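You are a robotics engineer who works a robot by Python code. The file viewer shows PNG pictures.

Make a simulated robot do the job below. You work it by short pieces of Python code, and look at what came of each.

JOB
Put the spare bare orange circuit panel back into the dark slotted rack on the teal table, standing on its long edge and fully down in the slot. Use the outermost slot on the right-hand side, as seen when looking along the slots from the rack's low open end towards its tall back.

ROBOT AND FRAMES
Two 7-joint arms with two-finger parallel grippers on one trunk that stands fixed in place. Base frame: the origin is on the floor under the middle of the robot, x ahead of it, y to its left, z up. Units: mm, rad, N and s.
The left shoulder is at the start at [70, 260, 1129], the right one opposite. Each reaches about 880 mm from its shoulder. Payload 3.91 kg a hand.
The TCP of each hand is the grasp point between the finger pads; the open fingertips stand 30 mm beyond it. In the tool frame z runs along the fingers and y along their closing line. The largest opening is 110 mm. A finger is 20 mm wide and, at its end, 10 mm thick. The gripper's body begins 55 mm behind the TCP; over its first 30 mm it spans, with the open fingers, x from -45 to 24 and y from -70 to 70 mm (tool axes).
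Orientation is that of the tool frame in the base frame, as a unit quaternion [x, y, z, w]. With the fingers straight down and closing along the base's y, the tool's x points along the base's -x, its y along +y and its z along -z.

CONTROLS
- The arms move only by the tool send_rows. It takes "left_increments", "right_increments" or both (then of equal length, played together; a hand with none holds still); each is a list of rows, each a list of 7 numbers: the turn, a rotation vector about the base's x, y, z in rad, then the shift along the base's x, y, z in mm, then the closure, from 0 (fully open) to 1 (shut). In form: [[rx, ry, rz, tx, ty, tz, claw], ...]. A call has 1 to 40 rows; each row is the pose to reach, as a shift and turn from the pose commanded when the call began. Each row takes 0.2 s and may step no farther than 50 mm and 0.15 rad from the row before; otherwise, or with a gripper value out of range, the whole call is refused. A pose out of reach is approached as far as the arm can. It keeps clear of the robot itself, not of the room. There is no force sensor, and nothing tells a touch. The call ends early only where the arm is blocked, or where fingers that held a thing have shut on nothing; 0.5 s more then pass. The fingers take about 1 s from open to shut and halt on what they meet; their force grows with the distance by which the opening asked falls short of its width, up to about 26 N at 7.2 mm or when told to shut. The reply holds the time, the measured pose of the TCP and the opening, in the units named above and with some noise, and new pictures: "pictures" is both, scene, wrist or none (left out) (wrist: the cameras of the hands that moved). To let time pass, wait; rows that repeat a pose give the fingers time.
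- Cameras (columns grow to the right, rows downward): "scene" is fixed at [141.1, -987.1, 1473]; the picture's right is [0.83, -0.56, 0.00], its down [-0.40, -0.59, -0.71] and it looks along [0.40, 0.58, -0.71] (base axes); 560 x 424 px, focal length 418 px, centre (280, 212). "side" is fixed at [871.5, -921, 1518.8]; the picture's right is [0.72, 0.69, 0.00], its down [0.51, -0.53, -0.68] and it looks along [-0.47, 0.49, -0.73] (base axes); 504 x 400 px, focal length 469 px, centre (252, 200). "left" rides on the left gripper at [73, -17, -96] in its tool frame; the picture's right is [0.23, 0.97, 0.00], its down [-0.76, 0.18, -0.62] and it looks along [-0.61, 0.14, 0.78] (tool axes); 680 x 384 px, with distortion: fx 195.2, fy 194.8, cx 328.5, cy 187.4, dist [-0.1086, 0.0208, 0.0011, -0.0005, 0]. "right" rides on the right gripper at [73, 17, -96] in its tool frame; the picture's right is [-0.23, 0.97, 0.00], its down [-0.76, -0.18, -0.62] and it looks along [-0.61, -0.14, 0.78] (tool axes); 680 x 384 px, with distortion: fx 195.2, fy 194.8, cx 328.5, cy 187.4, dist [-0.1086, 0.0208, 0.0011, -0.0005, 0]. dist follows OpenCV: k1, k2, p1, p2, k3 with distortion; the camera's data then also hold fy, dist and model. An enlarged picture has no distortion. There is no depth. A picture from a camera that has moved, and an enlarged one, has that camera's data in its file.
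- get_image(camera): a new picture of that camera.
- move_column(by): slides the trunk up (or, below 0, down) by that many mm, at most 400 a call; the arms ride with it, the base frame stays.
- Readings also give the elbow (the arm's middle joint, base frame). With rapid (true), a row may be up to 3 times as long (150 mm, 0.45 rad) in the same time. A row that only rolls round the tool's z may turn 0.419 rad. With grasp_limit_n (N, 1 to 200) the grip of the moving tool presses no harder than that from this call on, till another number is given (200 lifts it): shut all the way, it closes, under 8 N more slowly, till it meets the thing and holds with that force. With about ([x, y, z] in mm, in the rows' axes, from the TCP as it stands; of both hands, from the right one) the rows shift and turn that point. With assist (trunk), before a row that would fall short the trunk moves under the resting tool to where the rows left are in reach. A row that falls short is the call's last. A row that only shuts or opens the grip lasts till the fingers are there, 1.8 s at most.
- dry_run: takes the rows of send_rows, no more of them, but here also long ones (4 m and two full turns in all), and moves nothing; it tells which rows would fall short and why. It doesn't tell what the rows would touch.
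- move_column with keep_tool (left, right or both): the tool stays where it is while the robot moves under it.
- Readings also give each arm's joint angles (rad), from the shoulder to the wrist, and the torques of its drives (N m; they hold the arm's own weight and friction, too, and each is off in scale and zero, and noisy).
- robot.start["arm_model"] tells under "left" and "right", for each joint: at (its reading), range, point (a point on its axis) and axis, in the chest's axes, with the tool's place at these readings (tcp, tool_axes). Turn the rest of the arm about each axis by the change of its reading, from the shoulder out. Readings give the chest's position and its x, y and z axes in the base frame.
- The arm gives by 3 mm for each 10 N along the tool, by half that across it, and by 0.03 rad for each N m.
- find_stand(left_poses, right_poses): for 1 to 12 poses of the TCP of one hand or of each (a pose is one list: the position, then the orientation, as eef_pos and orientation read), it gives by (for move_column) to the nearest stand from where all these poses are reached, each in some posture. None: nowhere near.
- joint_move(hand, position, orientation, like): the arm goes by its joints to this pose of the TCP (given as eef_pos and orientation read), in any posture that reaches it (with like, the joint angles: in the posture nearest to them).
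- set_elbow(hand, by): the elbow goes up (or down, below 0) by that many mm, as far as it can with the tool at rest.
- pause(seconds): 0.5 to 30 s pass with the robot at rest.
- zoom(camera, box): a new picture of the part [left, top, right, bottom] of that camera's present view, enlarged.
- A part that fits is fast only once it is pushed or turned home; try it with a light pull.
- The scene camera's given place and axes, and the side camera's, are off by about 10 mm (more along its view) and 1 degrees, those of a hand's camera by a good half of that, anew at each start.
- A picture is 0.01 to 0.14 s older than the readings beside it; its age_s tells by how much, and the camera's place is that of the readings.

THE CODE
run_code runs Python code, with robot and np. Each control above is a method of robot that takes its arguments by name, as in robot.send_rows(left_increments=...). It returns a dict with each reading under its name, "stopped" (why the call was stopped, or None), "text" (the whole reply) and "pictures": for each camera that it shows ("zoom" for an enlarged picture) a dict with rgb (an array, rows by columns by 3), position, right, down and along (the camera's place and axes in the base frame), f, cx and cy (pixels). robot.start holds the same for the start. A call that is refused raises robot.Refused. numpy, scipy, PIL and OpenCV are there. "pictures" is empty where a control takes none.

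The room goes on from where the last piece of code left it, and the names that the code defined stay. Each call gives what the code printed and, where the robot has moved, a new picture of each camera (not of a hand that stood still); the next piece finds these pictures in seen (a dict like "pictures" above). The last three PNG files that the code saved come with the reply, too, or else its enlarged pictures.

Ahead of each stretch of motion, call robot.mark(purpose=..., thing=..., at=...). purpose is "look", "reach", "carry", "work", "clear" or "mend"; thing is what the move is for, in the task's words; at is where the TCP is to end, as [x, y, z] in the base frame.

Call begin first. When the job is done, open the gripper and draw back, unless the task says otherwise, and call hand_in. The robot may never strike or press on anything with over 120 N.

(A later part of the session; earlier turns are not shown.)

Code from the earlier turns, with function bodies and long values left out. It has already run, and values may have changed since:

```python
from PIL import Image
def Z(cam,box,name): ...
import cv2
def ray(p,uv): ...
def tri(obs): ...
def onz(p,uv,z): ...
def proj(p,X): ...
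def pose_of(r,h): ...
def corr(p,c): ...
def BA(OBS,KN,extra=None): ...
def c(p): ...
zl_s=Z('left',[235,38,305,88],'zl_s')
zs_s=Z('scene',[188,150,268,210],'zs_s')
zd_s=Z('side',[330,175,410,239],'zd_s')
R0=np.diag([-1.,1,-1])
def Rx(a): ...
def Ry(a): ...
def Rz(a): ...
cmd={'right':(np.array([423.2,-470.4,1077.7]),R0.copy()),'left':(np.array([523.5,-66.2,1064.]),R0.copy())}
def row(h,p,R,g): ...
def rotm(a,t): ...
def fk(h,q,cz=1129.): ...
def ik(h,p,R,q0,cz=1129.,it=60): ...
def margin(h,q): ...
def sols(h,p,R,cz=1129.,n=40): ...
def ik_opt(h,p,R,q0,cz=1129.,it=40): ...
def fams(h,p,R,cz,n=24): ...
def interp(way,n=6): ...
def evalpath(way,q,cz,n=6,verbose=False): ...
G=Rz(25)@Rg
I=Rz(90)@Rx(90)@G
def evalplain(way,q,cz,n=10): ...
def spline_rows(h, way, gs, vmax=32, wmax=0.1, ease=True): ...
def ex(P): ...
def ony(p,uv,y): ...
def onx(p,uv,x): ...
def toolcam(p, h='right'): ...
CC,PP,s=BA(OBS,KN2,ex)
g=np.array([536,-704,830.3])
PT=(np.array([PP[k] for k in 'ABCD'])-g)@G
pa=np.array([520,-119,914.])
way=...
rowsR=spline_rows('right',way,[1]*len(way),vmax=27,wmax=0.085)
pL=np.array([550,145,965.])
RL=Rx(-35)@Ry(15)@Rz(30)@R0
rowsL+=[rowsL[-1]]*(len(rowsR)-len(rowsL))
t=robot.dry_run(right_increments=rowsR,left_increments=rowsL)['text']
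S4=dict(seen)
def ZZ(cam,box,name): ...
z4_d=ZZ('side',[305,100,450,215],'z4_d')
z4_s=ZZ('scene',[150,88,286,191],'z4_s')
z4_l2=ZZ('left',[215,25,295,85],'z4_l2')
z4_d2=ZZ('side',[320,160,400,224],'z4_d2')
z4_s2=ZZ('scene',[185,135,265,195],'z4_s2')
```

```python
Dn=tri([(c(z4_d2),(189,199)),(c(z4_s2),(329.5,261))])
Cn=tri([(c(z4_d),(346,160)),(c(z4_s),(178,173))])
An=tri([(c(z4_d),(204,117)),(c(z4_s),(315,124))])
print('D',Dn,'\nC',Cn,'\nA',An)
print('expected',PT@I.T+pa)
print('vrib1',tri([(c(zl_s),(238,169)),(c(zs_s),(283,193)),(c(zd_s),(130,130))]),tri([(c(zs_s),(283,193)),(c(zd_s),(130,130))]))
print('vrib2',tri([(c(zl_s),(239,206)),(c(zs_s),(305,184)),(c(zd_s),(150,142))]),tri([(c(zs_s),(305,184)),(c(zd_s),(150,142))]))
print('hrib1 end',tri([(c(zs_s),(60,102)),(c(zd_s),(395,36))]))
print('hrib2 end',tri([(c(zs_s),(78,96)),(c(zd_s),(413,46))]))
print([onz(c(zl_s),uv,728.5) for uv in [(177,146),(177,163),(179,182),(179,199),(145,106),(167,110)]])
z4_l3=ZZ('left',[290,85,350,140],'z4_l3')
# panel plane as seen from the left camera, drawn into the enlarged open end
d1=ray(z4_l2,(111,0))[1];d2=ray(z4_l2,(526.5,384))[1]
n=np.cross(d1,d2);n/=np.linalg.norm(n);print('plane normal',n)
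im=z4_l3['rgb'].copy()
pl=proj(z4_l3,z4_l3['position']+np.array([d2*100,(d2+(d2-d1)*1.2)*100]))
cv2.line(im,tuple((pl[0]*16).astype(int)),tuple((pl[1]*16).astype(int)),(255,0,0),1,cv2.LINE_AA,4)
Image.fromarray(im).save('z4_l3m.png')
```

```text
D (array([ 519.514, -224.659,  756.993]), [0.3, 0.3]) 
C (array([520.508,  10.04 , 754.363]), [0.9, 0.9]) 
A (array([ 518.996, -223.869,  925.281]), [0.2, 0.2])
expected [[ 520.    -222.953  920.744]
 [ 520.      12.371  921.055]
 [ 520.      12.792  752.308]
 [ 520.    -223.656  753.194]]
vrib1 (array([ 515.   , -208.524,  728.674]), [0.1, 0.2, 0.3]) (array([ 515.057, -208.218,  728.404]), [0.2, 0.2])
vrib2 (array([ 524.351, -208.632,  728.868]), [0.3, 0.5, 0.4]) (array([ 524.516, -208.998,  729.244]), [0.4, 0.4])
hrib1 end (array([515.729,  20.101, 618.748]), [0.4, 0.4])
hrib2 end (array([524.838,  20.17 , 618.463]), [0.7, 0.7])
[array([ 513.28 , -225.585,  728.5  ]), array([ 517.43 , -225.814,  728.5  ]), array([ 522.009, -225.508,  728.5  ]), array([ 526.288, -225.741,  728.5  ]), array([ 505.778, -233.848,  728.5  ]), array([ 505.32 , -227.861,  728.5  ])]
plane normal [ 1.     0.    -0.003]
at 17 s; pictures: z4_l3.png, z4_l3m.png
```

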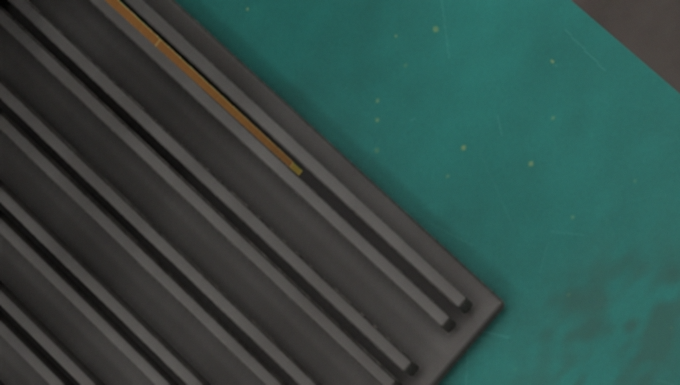

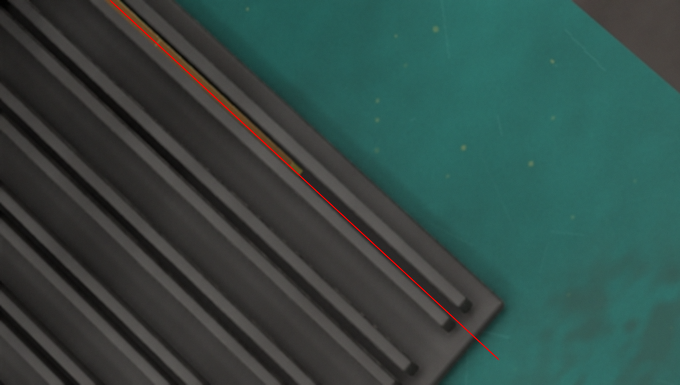

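```python
I2=Rx(0.35)@I
pb=np.array([519.7,-116,785.])
zs=[908,898,888,878,864,846,826,806,792,785]
rows=[row('right',[519.7,-116 if i else -117.2,z],I2,1) for i,z in enumerate(zs)]
robot.mark(purpose='carry',thing='spare bare orange circuit panel',at=[519.7,-116,764])
r=robot.send_rows(right_increments=rows);print(r['text']);r5=r
cmd['right']=(pb,I2)
z5_l=ZZ('left',[240,40,355,140],'z5_l')
z5_d=ZZ('side',[320,140,420,240],'z5_d')
z5_s=ZZ('scene',[175,125,265,200],'z5_s')
```

```text
clock: 18.9
left_eef_pos: [549.2, 144.9, 965.7]
left_orientation: [-0.207, 0.923, -0.257, -0.197]
left_gripper_width: 110.1
left_joint angles: [1.991, 0.501, -2.206, 1.557, -0.6, 0.869, -2.92]
left_joint torques: [23.6, -2.03, 5.96, -2.91, 0.91, 0.08, -0.26]
left_elbow: [389.4, 418.9, 1254.3]
right_eef_pos: [521.4, -115.7, 784.9]
right_orientation: [-0.689, 0.691, 0.156, 0.155]
right_gripper_width: 1.1
right_joint angles: [1.532, 0.518, -1.899, 1.721, -0.82, 0.082, 1.197]
right_joint torques: [23.66, 1.23, 8.19, -0.55, 0.94, 0.18, -0.16]
right_elbow: [414.3, -420.7, 1105.3]
right joints allow a turn about the tool's z of: [1.92, -4.363]
trunk travel left (down, up): [-639.0, 301.0]
chest position: [-0.8, 0.1, 1130.8]
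chest axes: [[1.0, 0.0, -0.0003], [0.0, 1.0, 0.0], [0.0003, 0.0, 1.0]]
at 19 s; pictures: scene, right, side, z5_l.png, z5_d.png, z5_s.png
```

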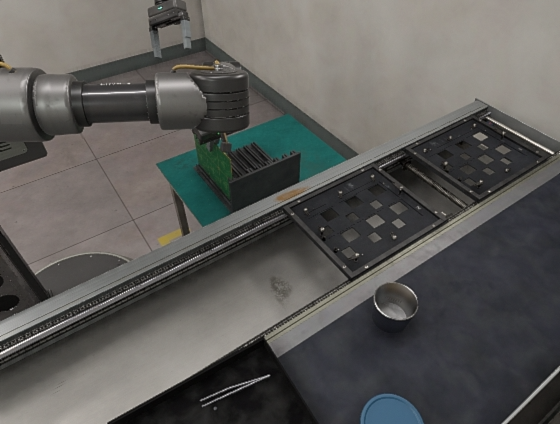

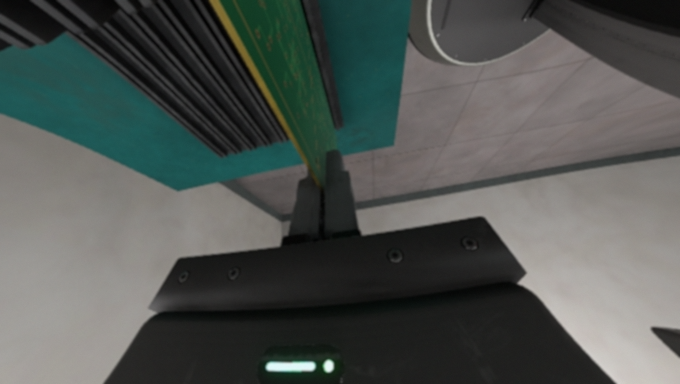

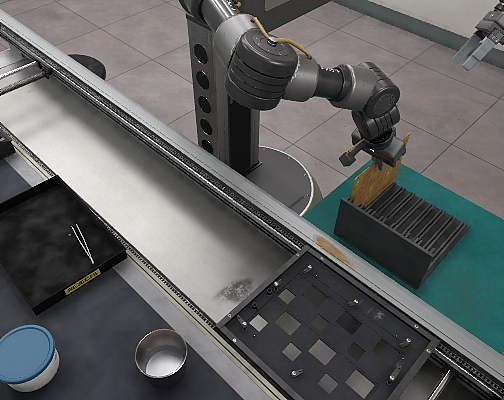

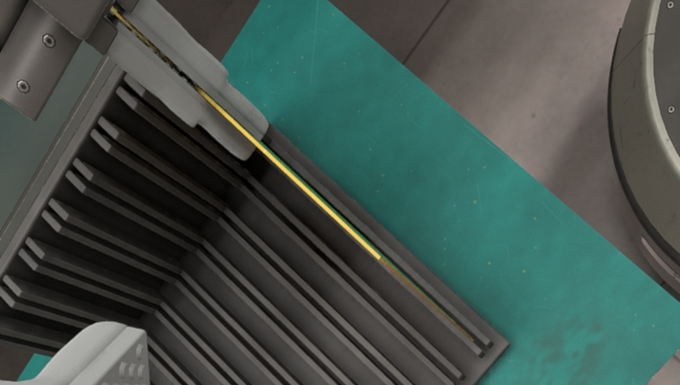

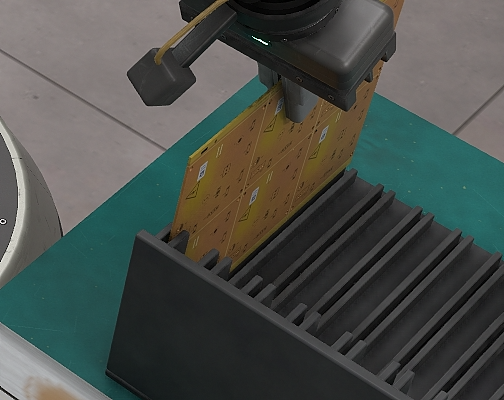

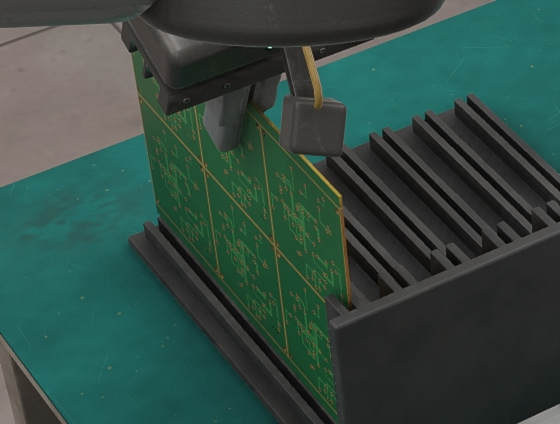

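```python
z5_l3=ZZ('left',[295,90,350,140],'z5_l3')
z5_d2=ZZ('side',[360,160,420,208],'z5_d2')
z5_s2=ZZ('scene',[180,145,240,190],'z5_s2')
print(tri([(c(z5_d),(188,156)),(c(z5_s),(341,196))]))
print(tri([(c(z5_d),(351,162)),(c(z5_s),(158,215))]))
```

```text
(array([ 520.592, -221.946,  796.788]), [0.3, 0.3])
(array([521.352,  17.485, 624.271]), [1.4, 1.4])
at 19 s; pictures: z5_l3.png, z5_d2.png, z5_s2.png
```

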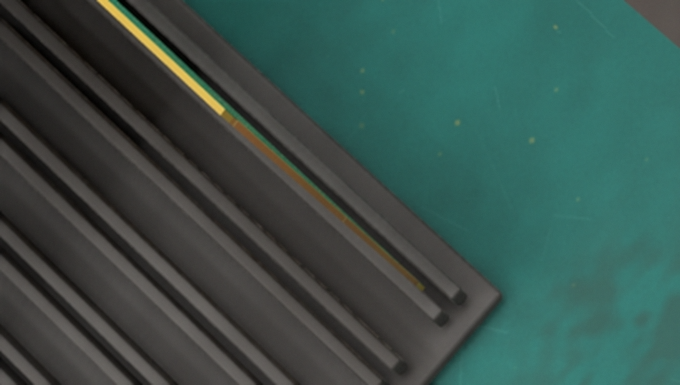

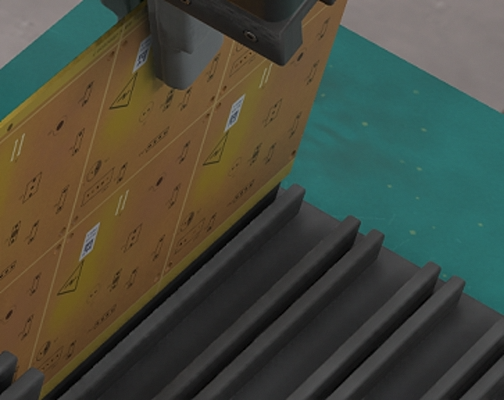

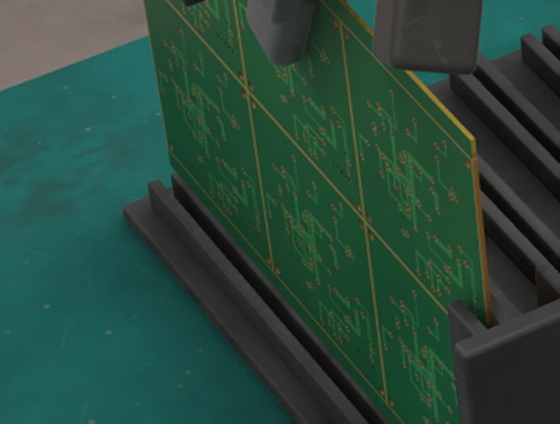

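```python
pc=np.array([519.1,-116,761.5])
robot.mark(purpose='carry',thing='spare bare orange circuit panel',at=pc.tolist())
rows=[row('right',[519.1,-116,z],I2,1) for z in (781,776,771,766.5,763.3,761.5)]
r=robot.send_rows(right_increments=rows);print(r['text']);r6=r
cmd['right']=(pc,I2)
z6_l=ZZ('left',[295,90,350,140],'z6_l')
z6_d=ZZ('side',[320,140,420,240],'z6_d')
z6_s=ZZ('scene',[175,135,265,210],'z6_s')
```

```text
clock: 20.4
left_eef_pos: [549.5, 144.8, 965.2]
left_orientation: [-0.207, 0.923, -0.257, -0.197]
left_gripper_width: 110.1
left_joint angles: [1.997, 0.501, -2.204, 1.557, -0.604, 0.874, -2.916]
left_joint torques: [23.51, -1.73, 6.0, -2.98, 0.96, 0.06, -0.22]
left_elbow: [389.0, 418.1, 1252.2]
right_eef_pos: [517.9, -113.7, 765.1]
right_orientation: [-0.689, 0.69, 0.155, 0.157]
right_gripper_width: 1.1
right_joint angles: [1.517, 0.51, -1.939, 1.709, -0.775, 0.068, 1.183]
right_joint torques: [18.79, 1.19, 5.29, -1.33, -0.2, -0.13, -0.14]
right_elbow: [414.2, -418.1, 1098.1]
right joints allow a turn about the tool's z of: [1.92, -4.363]
trunk travel left (down, up): [-639.0, 301.0]
chest position: [-0.6, 0.3, 1125.7]
chest axes: [[1.0, 0.0001, 0.0005], [-0.0001, 1.0, -0.0003], [-0.0005, 0.0003, 1.0]]
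at 20 s; pictures: scene, right, side, z6_l.png, z6_d.png, z6_s.png
```

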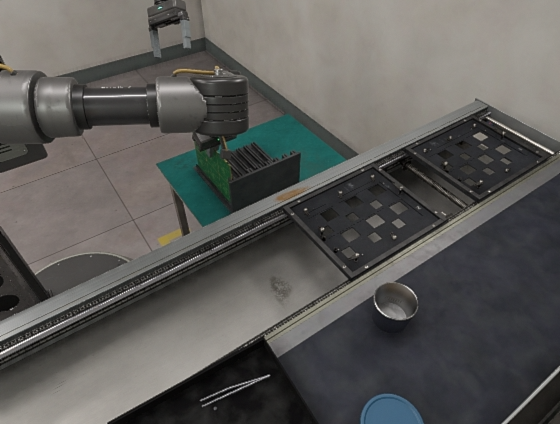

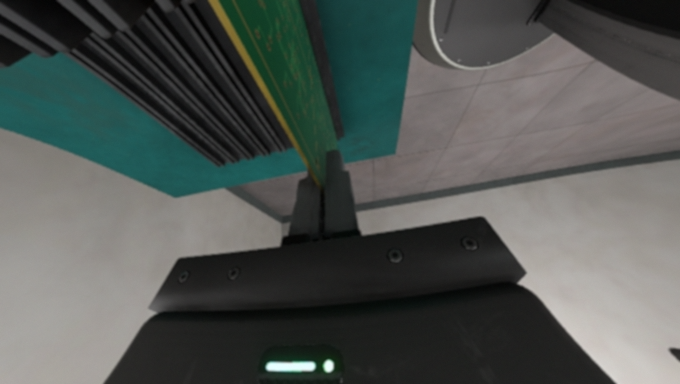

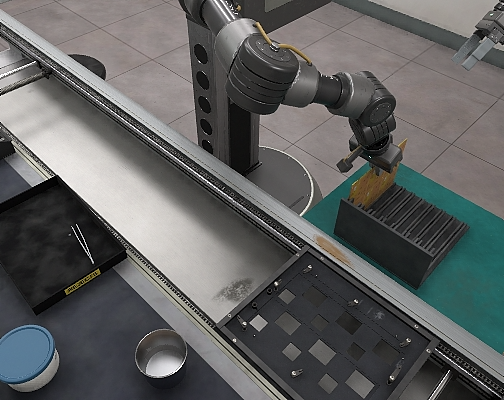

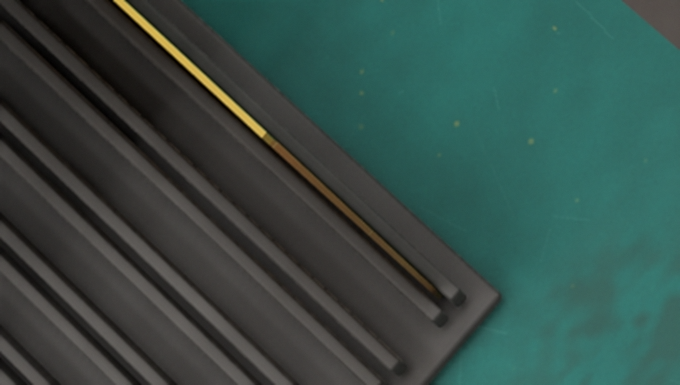

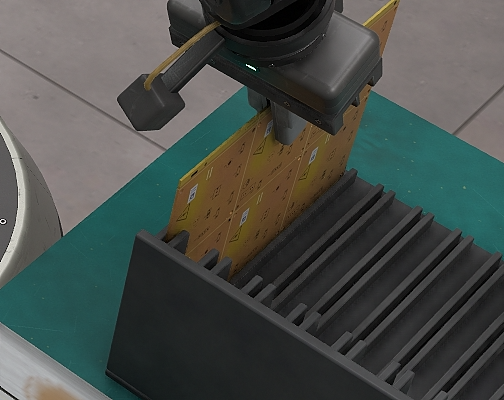

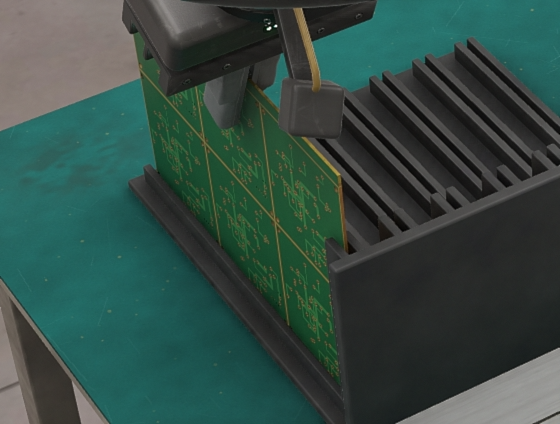

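```python
At=tri([(c(z6_d),(179,180)),(c(z6_s),(340,174))]);print('A top',At,'-> bottom',At[0][2]-167.7)
Bt=tri([(c(z6_d),(398,-3)),(c(z6_l),(266,136))]);print('B top rough',Bt)
z6_d2=ZZ('side',[360,125,440,189],'z6_d2')
print(onx(c(z6_d),(179,180),At[0][0]),PP['RO1'])
```

```text
A top (array([ 518.578, -221.699,  776.641]), [0.0, 0.0]) -> bottom 608.9411253898377
B top rough (array([518.46 ,  13.921, 771.818]), [0.1, 0.1])
[ 518.578 -221.675  776.687] [505.247  27.153 605.945]
at 20 s; pictures: z6_d2.png
```

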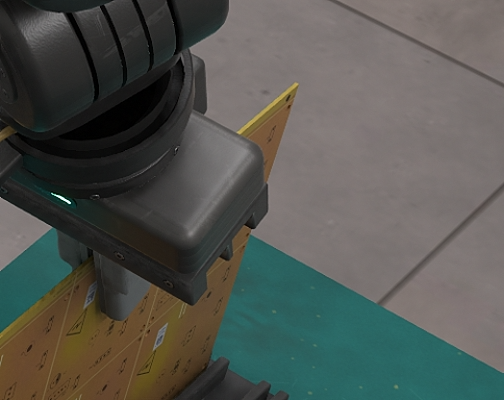

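```python
pe=np.array([519,-165,900.])
robot.mark(purpose='clear',thing='spare bare orange circuit panel',at=pe.tolist())
rows=[row('right',[519.3,-115.5,763],I2,.8),row('right',[519.5,-115.5,764.5],I2,.7),row('right',[519.5,-116,766],I2,.6)]
for t,cl in [(.04,.5),(.14,.35),(.32,.2),(.55,.05),(.77,0),(.93,0),(1,0)]:
    rows.append(row('right',np.array([519.5,-116,766])*(1-t)+pe*t,I2,cl))
r=robot.send_rows(right_increments=rows);print(r['text']);r7=r
cmd['right']=(pe,I2)
z7_l=ZZ('left',[225,30,355,140],'z7_l')
z7_d=ZZ('side',[315,130,435,226],'z7_d')
z7_s=ZZ('scene',[165,125,280,212],'z7_s')
```

```text
clock: 23.3
left_eef_pos: [550.0, 144.5, 964.8]
left_orientation: [-0.207, 0.923, -0.257, -0.197]
left_gripper_width: 110.1
left_joint angles: [1.998, 0.501, -2.204, 1.557, -0.604, 0.876, -2.916]
left_joint torques: [23.99, -1.98, 6.19, -2.72, 0.85, 0.07, -0.18]
left_elbow: [392.3, 419.2, 1253.5]
right_eef_pos: [518.6, -166.0, 901.5]
right_orientation: [-0.688, 0.691, 0.155, 0.156]
right_gripper_width: 109.9
right_joint angles: [1.784, 0.67, -1.854, 1.868, -0.955, 0.264, 1.271]
right_joint torques: [21.29, -0.72, 8.16, -1.89, 0.82, 0.13, -0.14]
right_elbow: [378.5, -470.3, 1182.7]
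right joints allow a turn about the tool's z of: [1.745, -4.363]
trunk travel left (down, up): [-639.0, 301.0]
chest position: [1.0, 0.5, 1126.8]
chest axes: [[1.0, 0.0, -0.0002], [0.0, 1.0, 0.0], [0.0002, 0.0, 1.0]]
at 23 s; pictures: scene, right, side, z7_l.png, z7_d.png, z7_s.png
```

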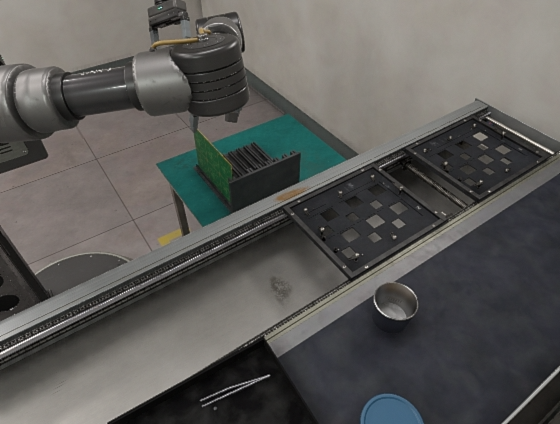

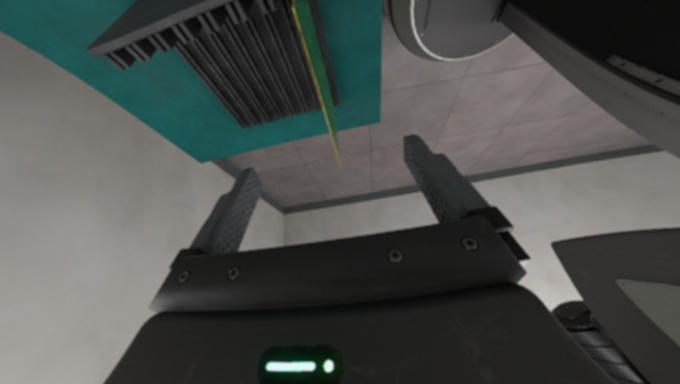

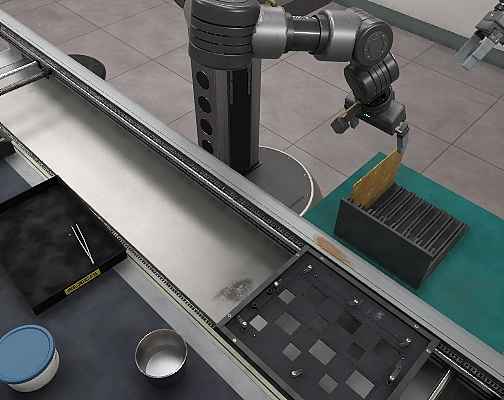

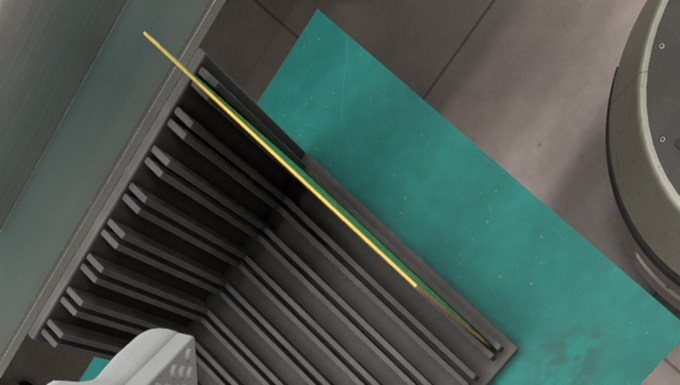

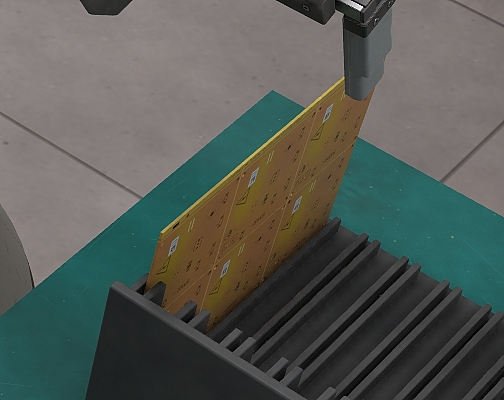

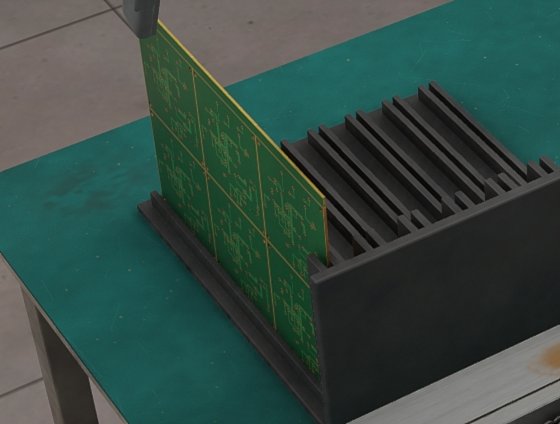

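```python
print('A',tri([(c(z7_d),(160,233)),(c(z7_s),(324,197)),(c(z7_l),(144,33))]))
print('1/3',tri([(c(z7_d),(239,169)),(c(z7_s),(256,128))]))
print('mid1',tri([(c(z7_d),(215,262)),(c(z7_s),(266,239))]),'mid2',tri([(c(z7_d),(284,199)),(c(z7_s),(204,170))]))
print('B',ony(c(z7_l),(416,286),13.8))
print('rack corner',tri([(c(z7_d),(111,286)),(c(z7_s),(312,279))]),PP['RT1'])
```

```text
A (array([ 522.166, -220.34 ,  774.987]), [0.8, 0.2, 0.8])
1/3 (array([ 521.683, -144.107,  772.75 ]), [0.9, 0.9])
mid1 (array([ 520.218, -139.899,  690.265]), [1.4, 1.4]) mid2 (array([519.225, -63.769, 690.976]), [0.1, 0.1])
B [522.651  13.8   773.395]
rack corner (array([ 505.178, -230.861,  730.22 ]), [1.1, 1.1]) [ 505.618 -233.285  730.155]
at 23 s; pictures: none, as the robot has not moved
```

Request:
hand_in()

```text
Handed in.
```

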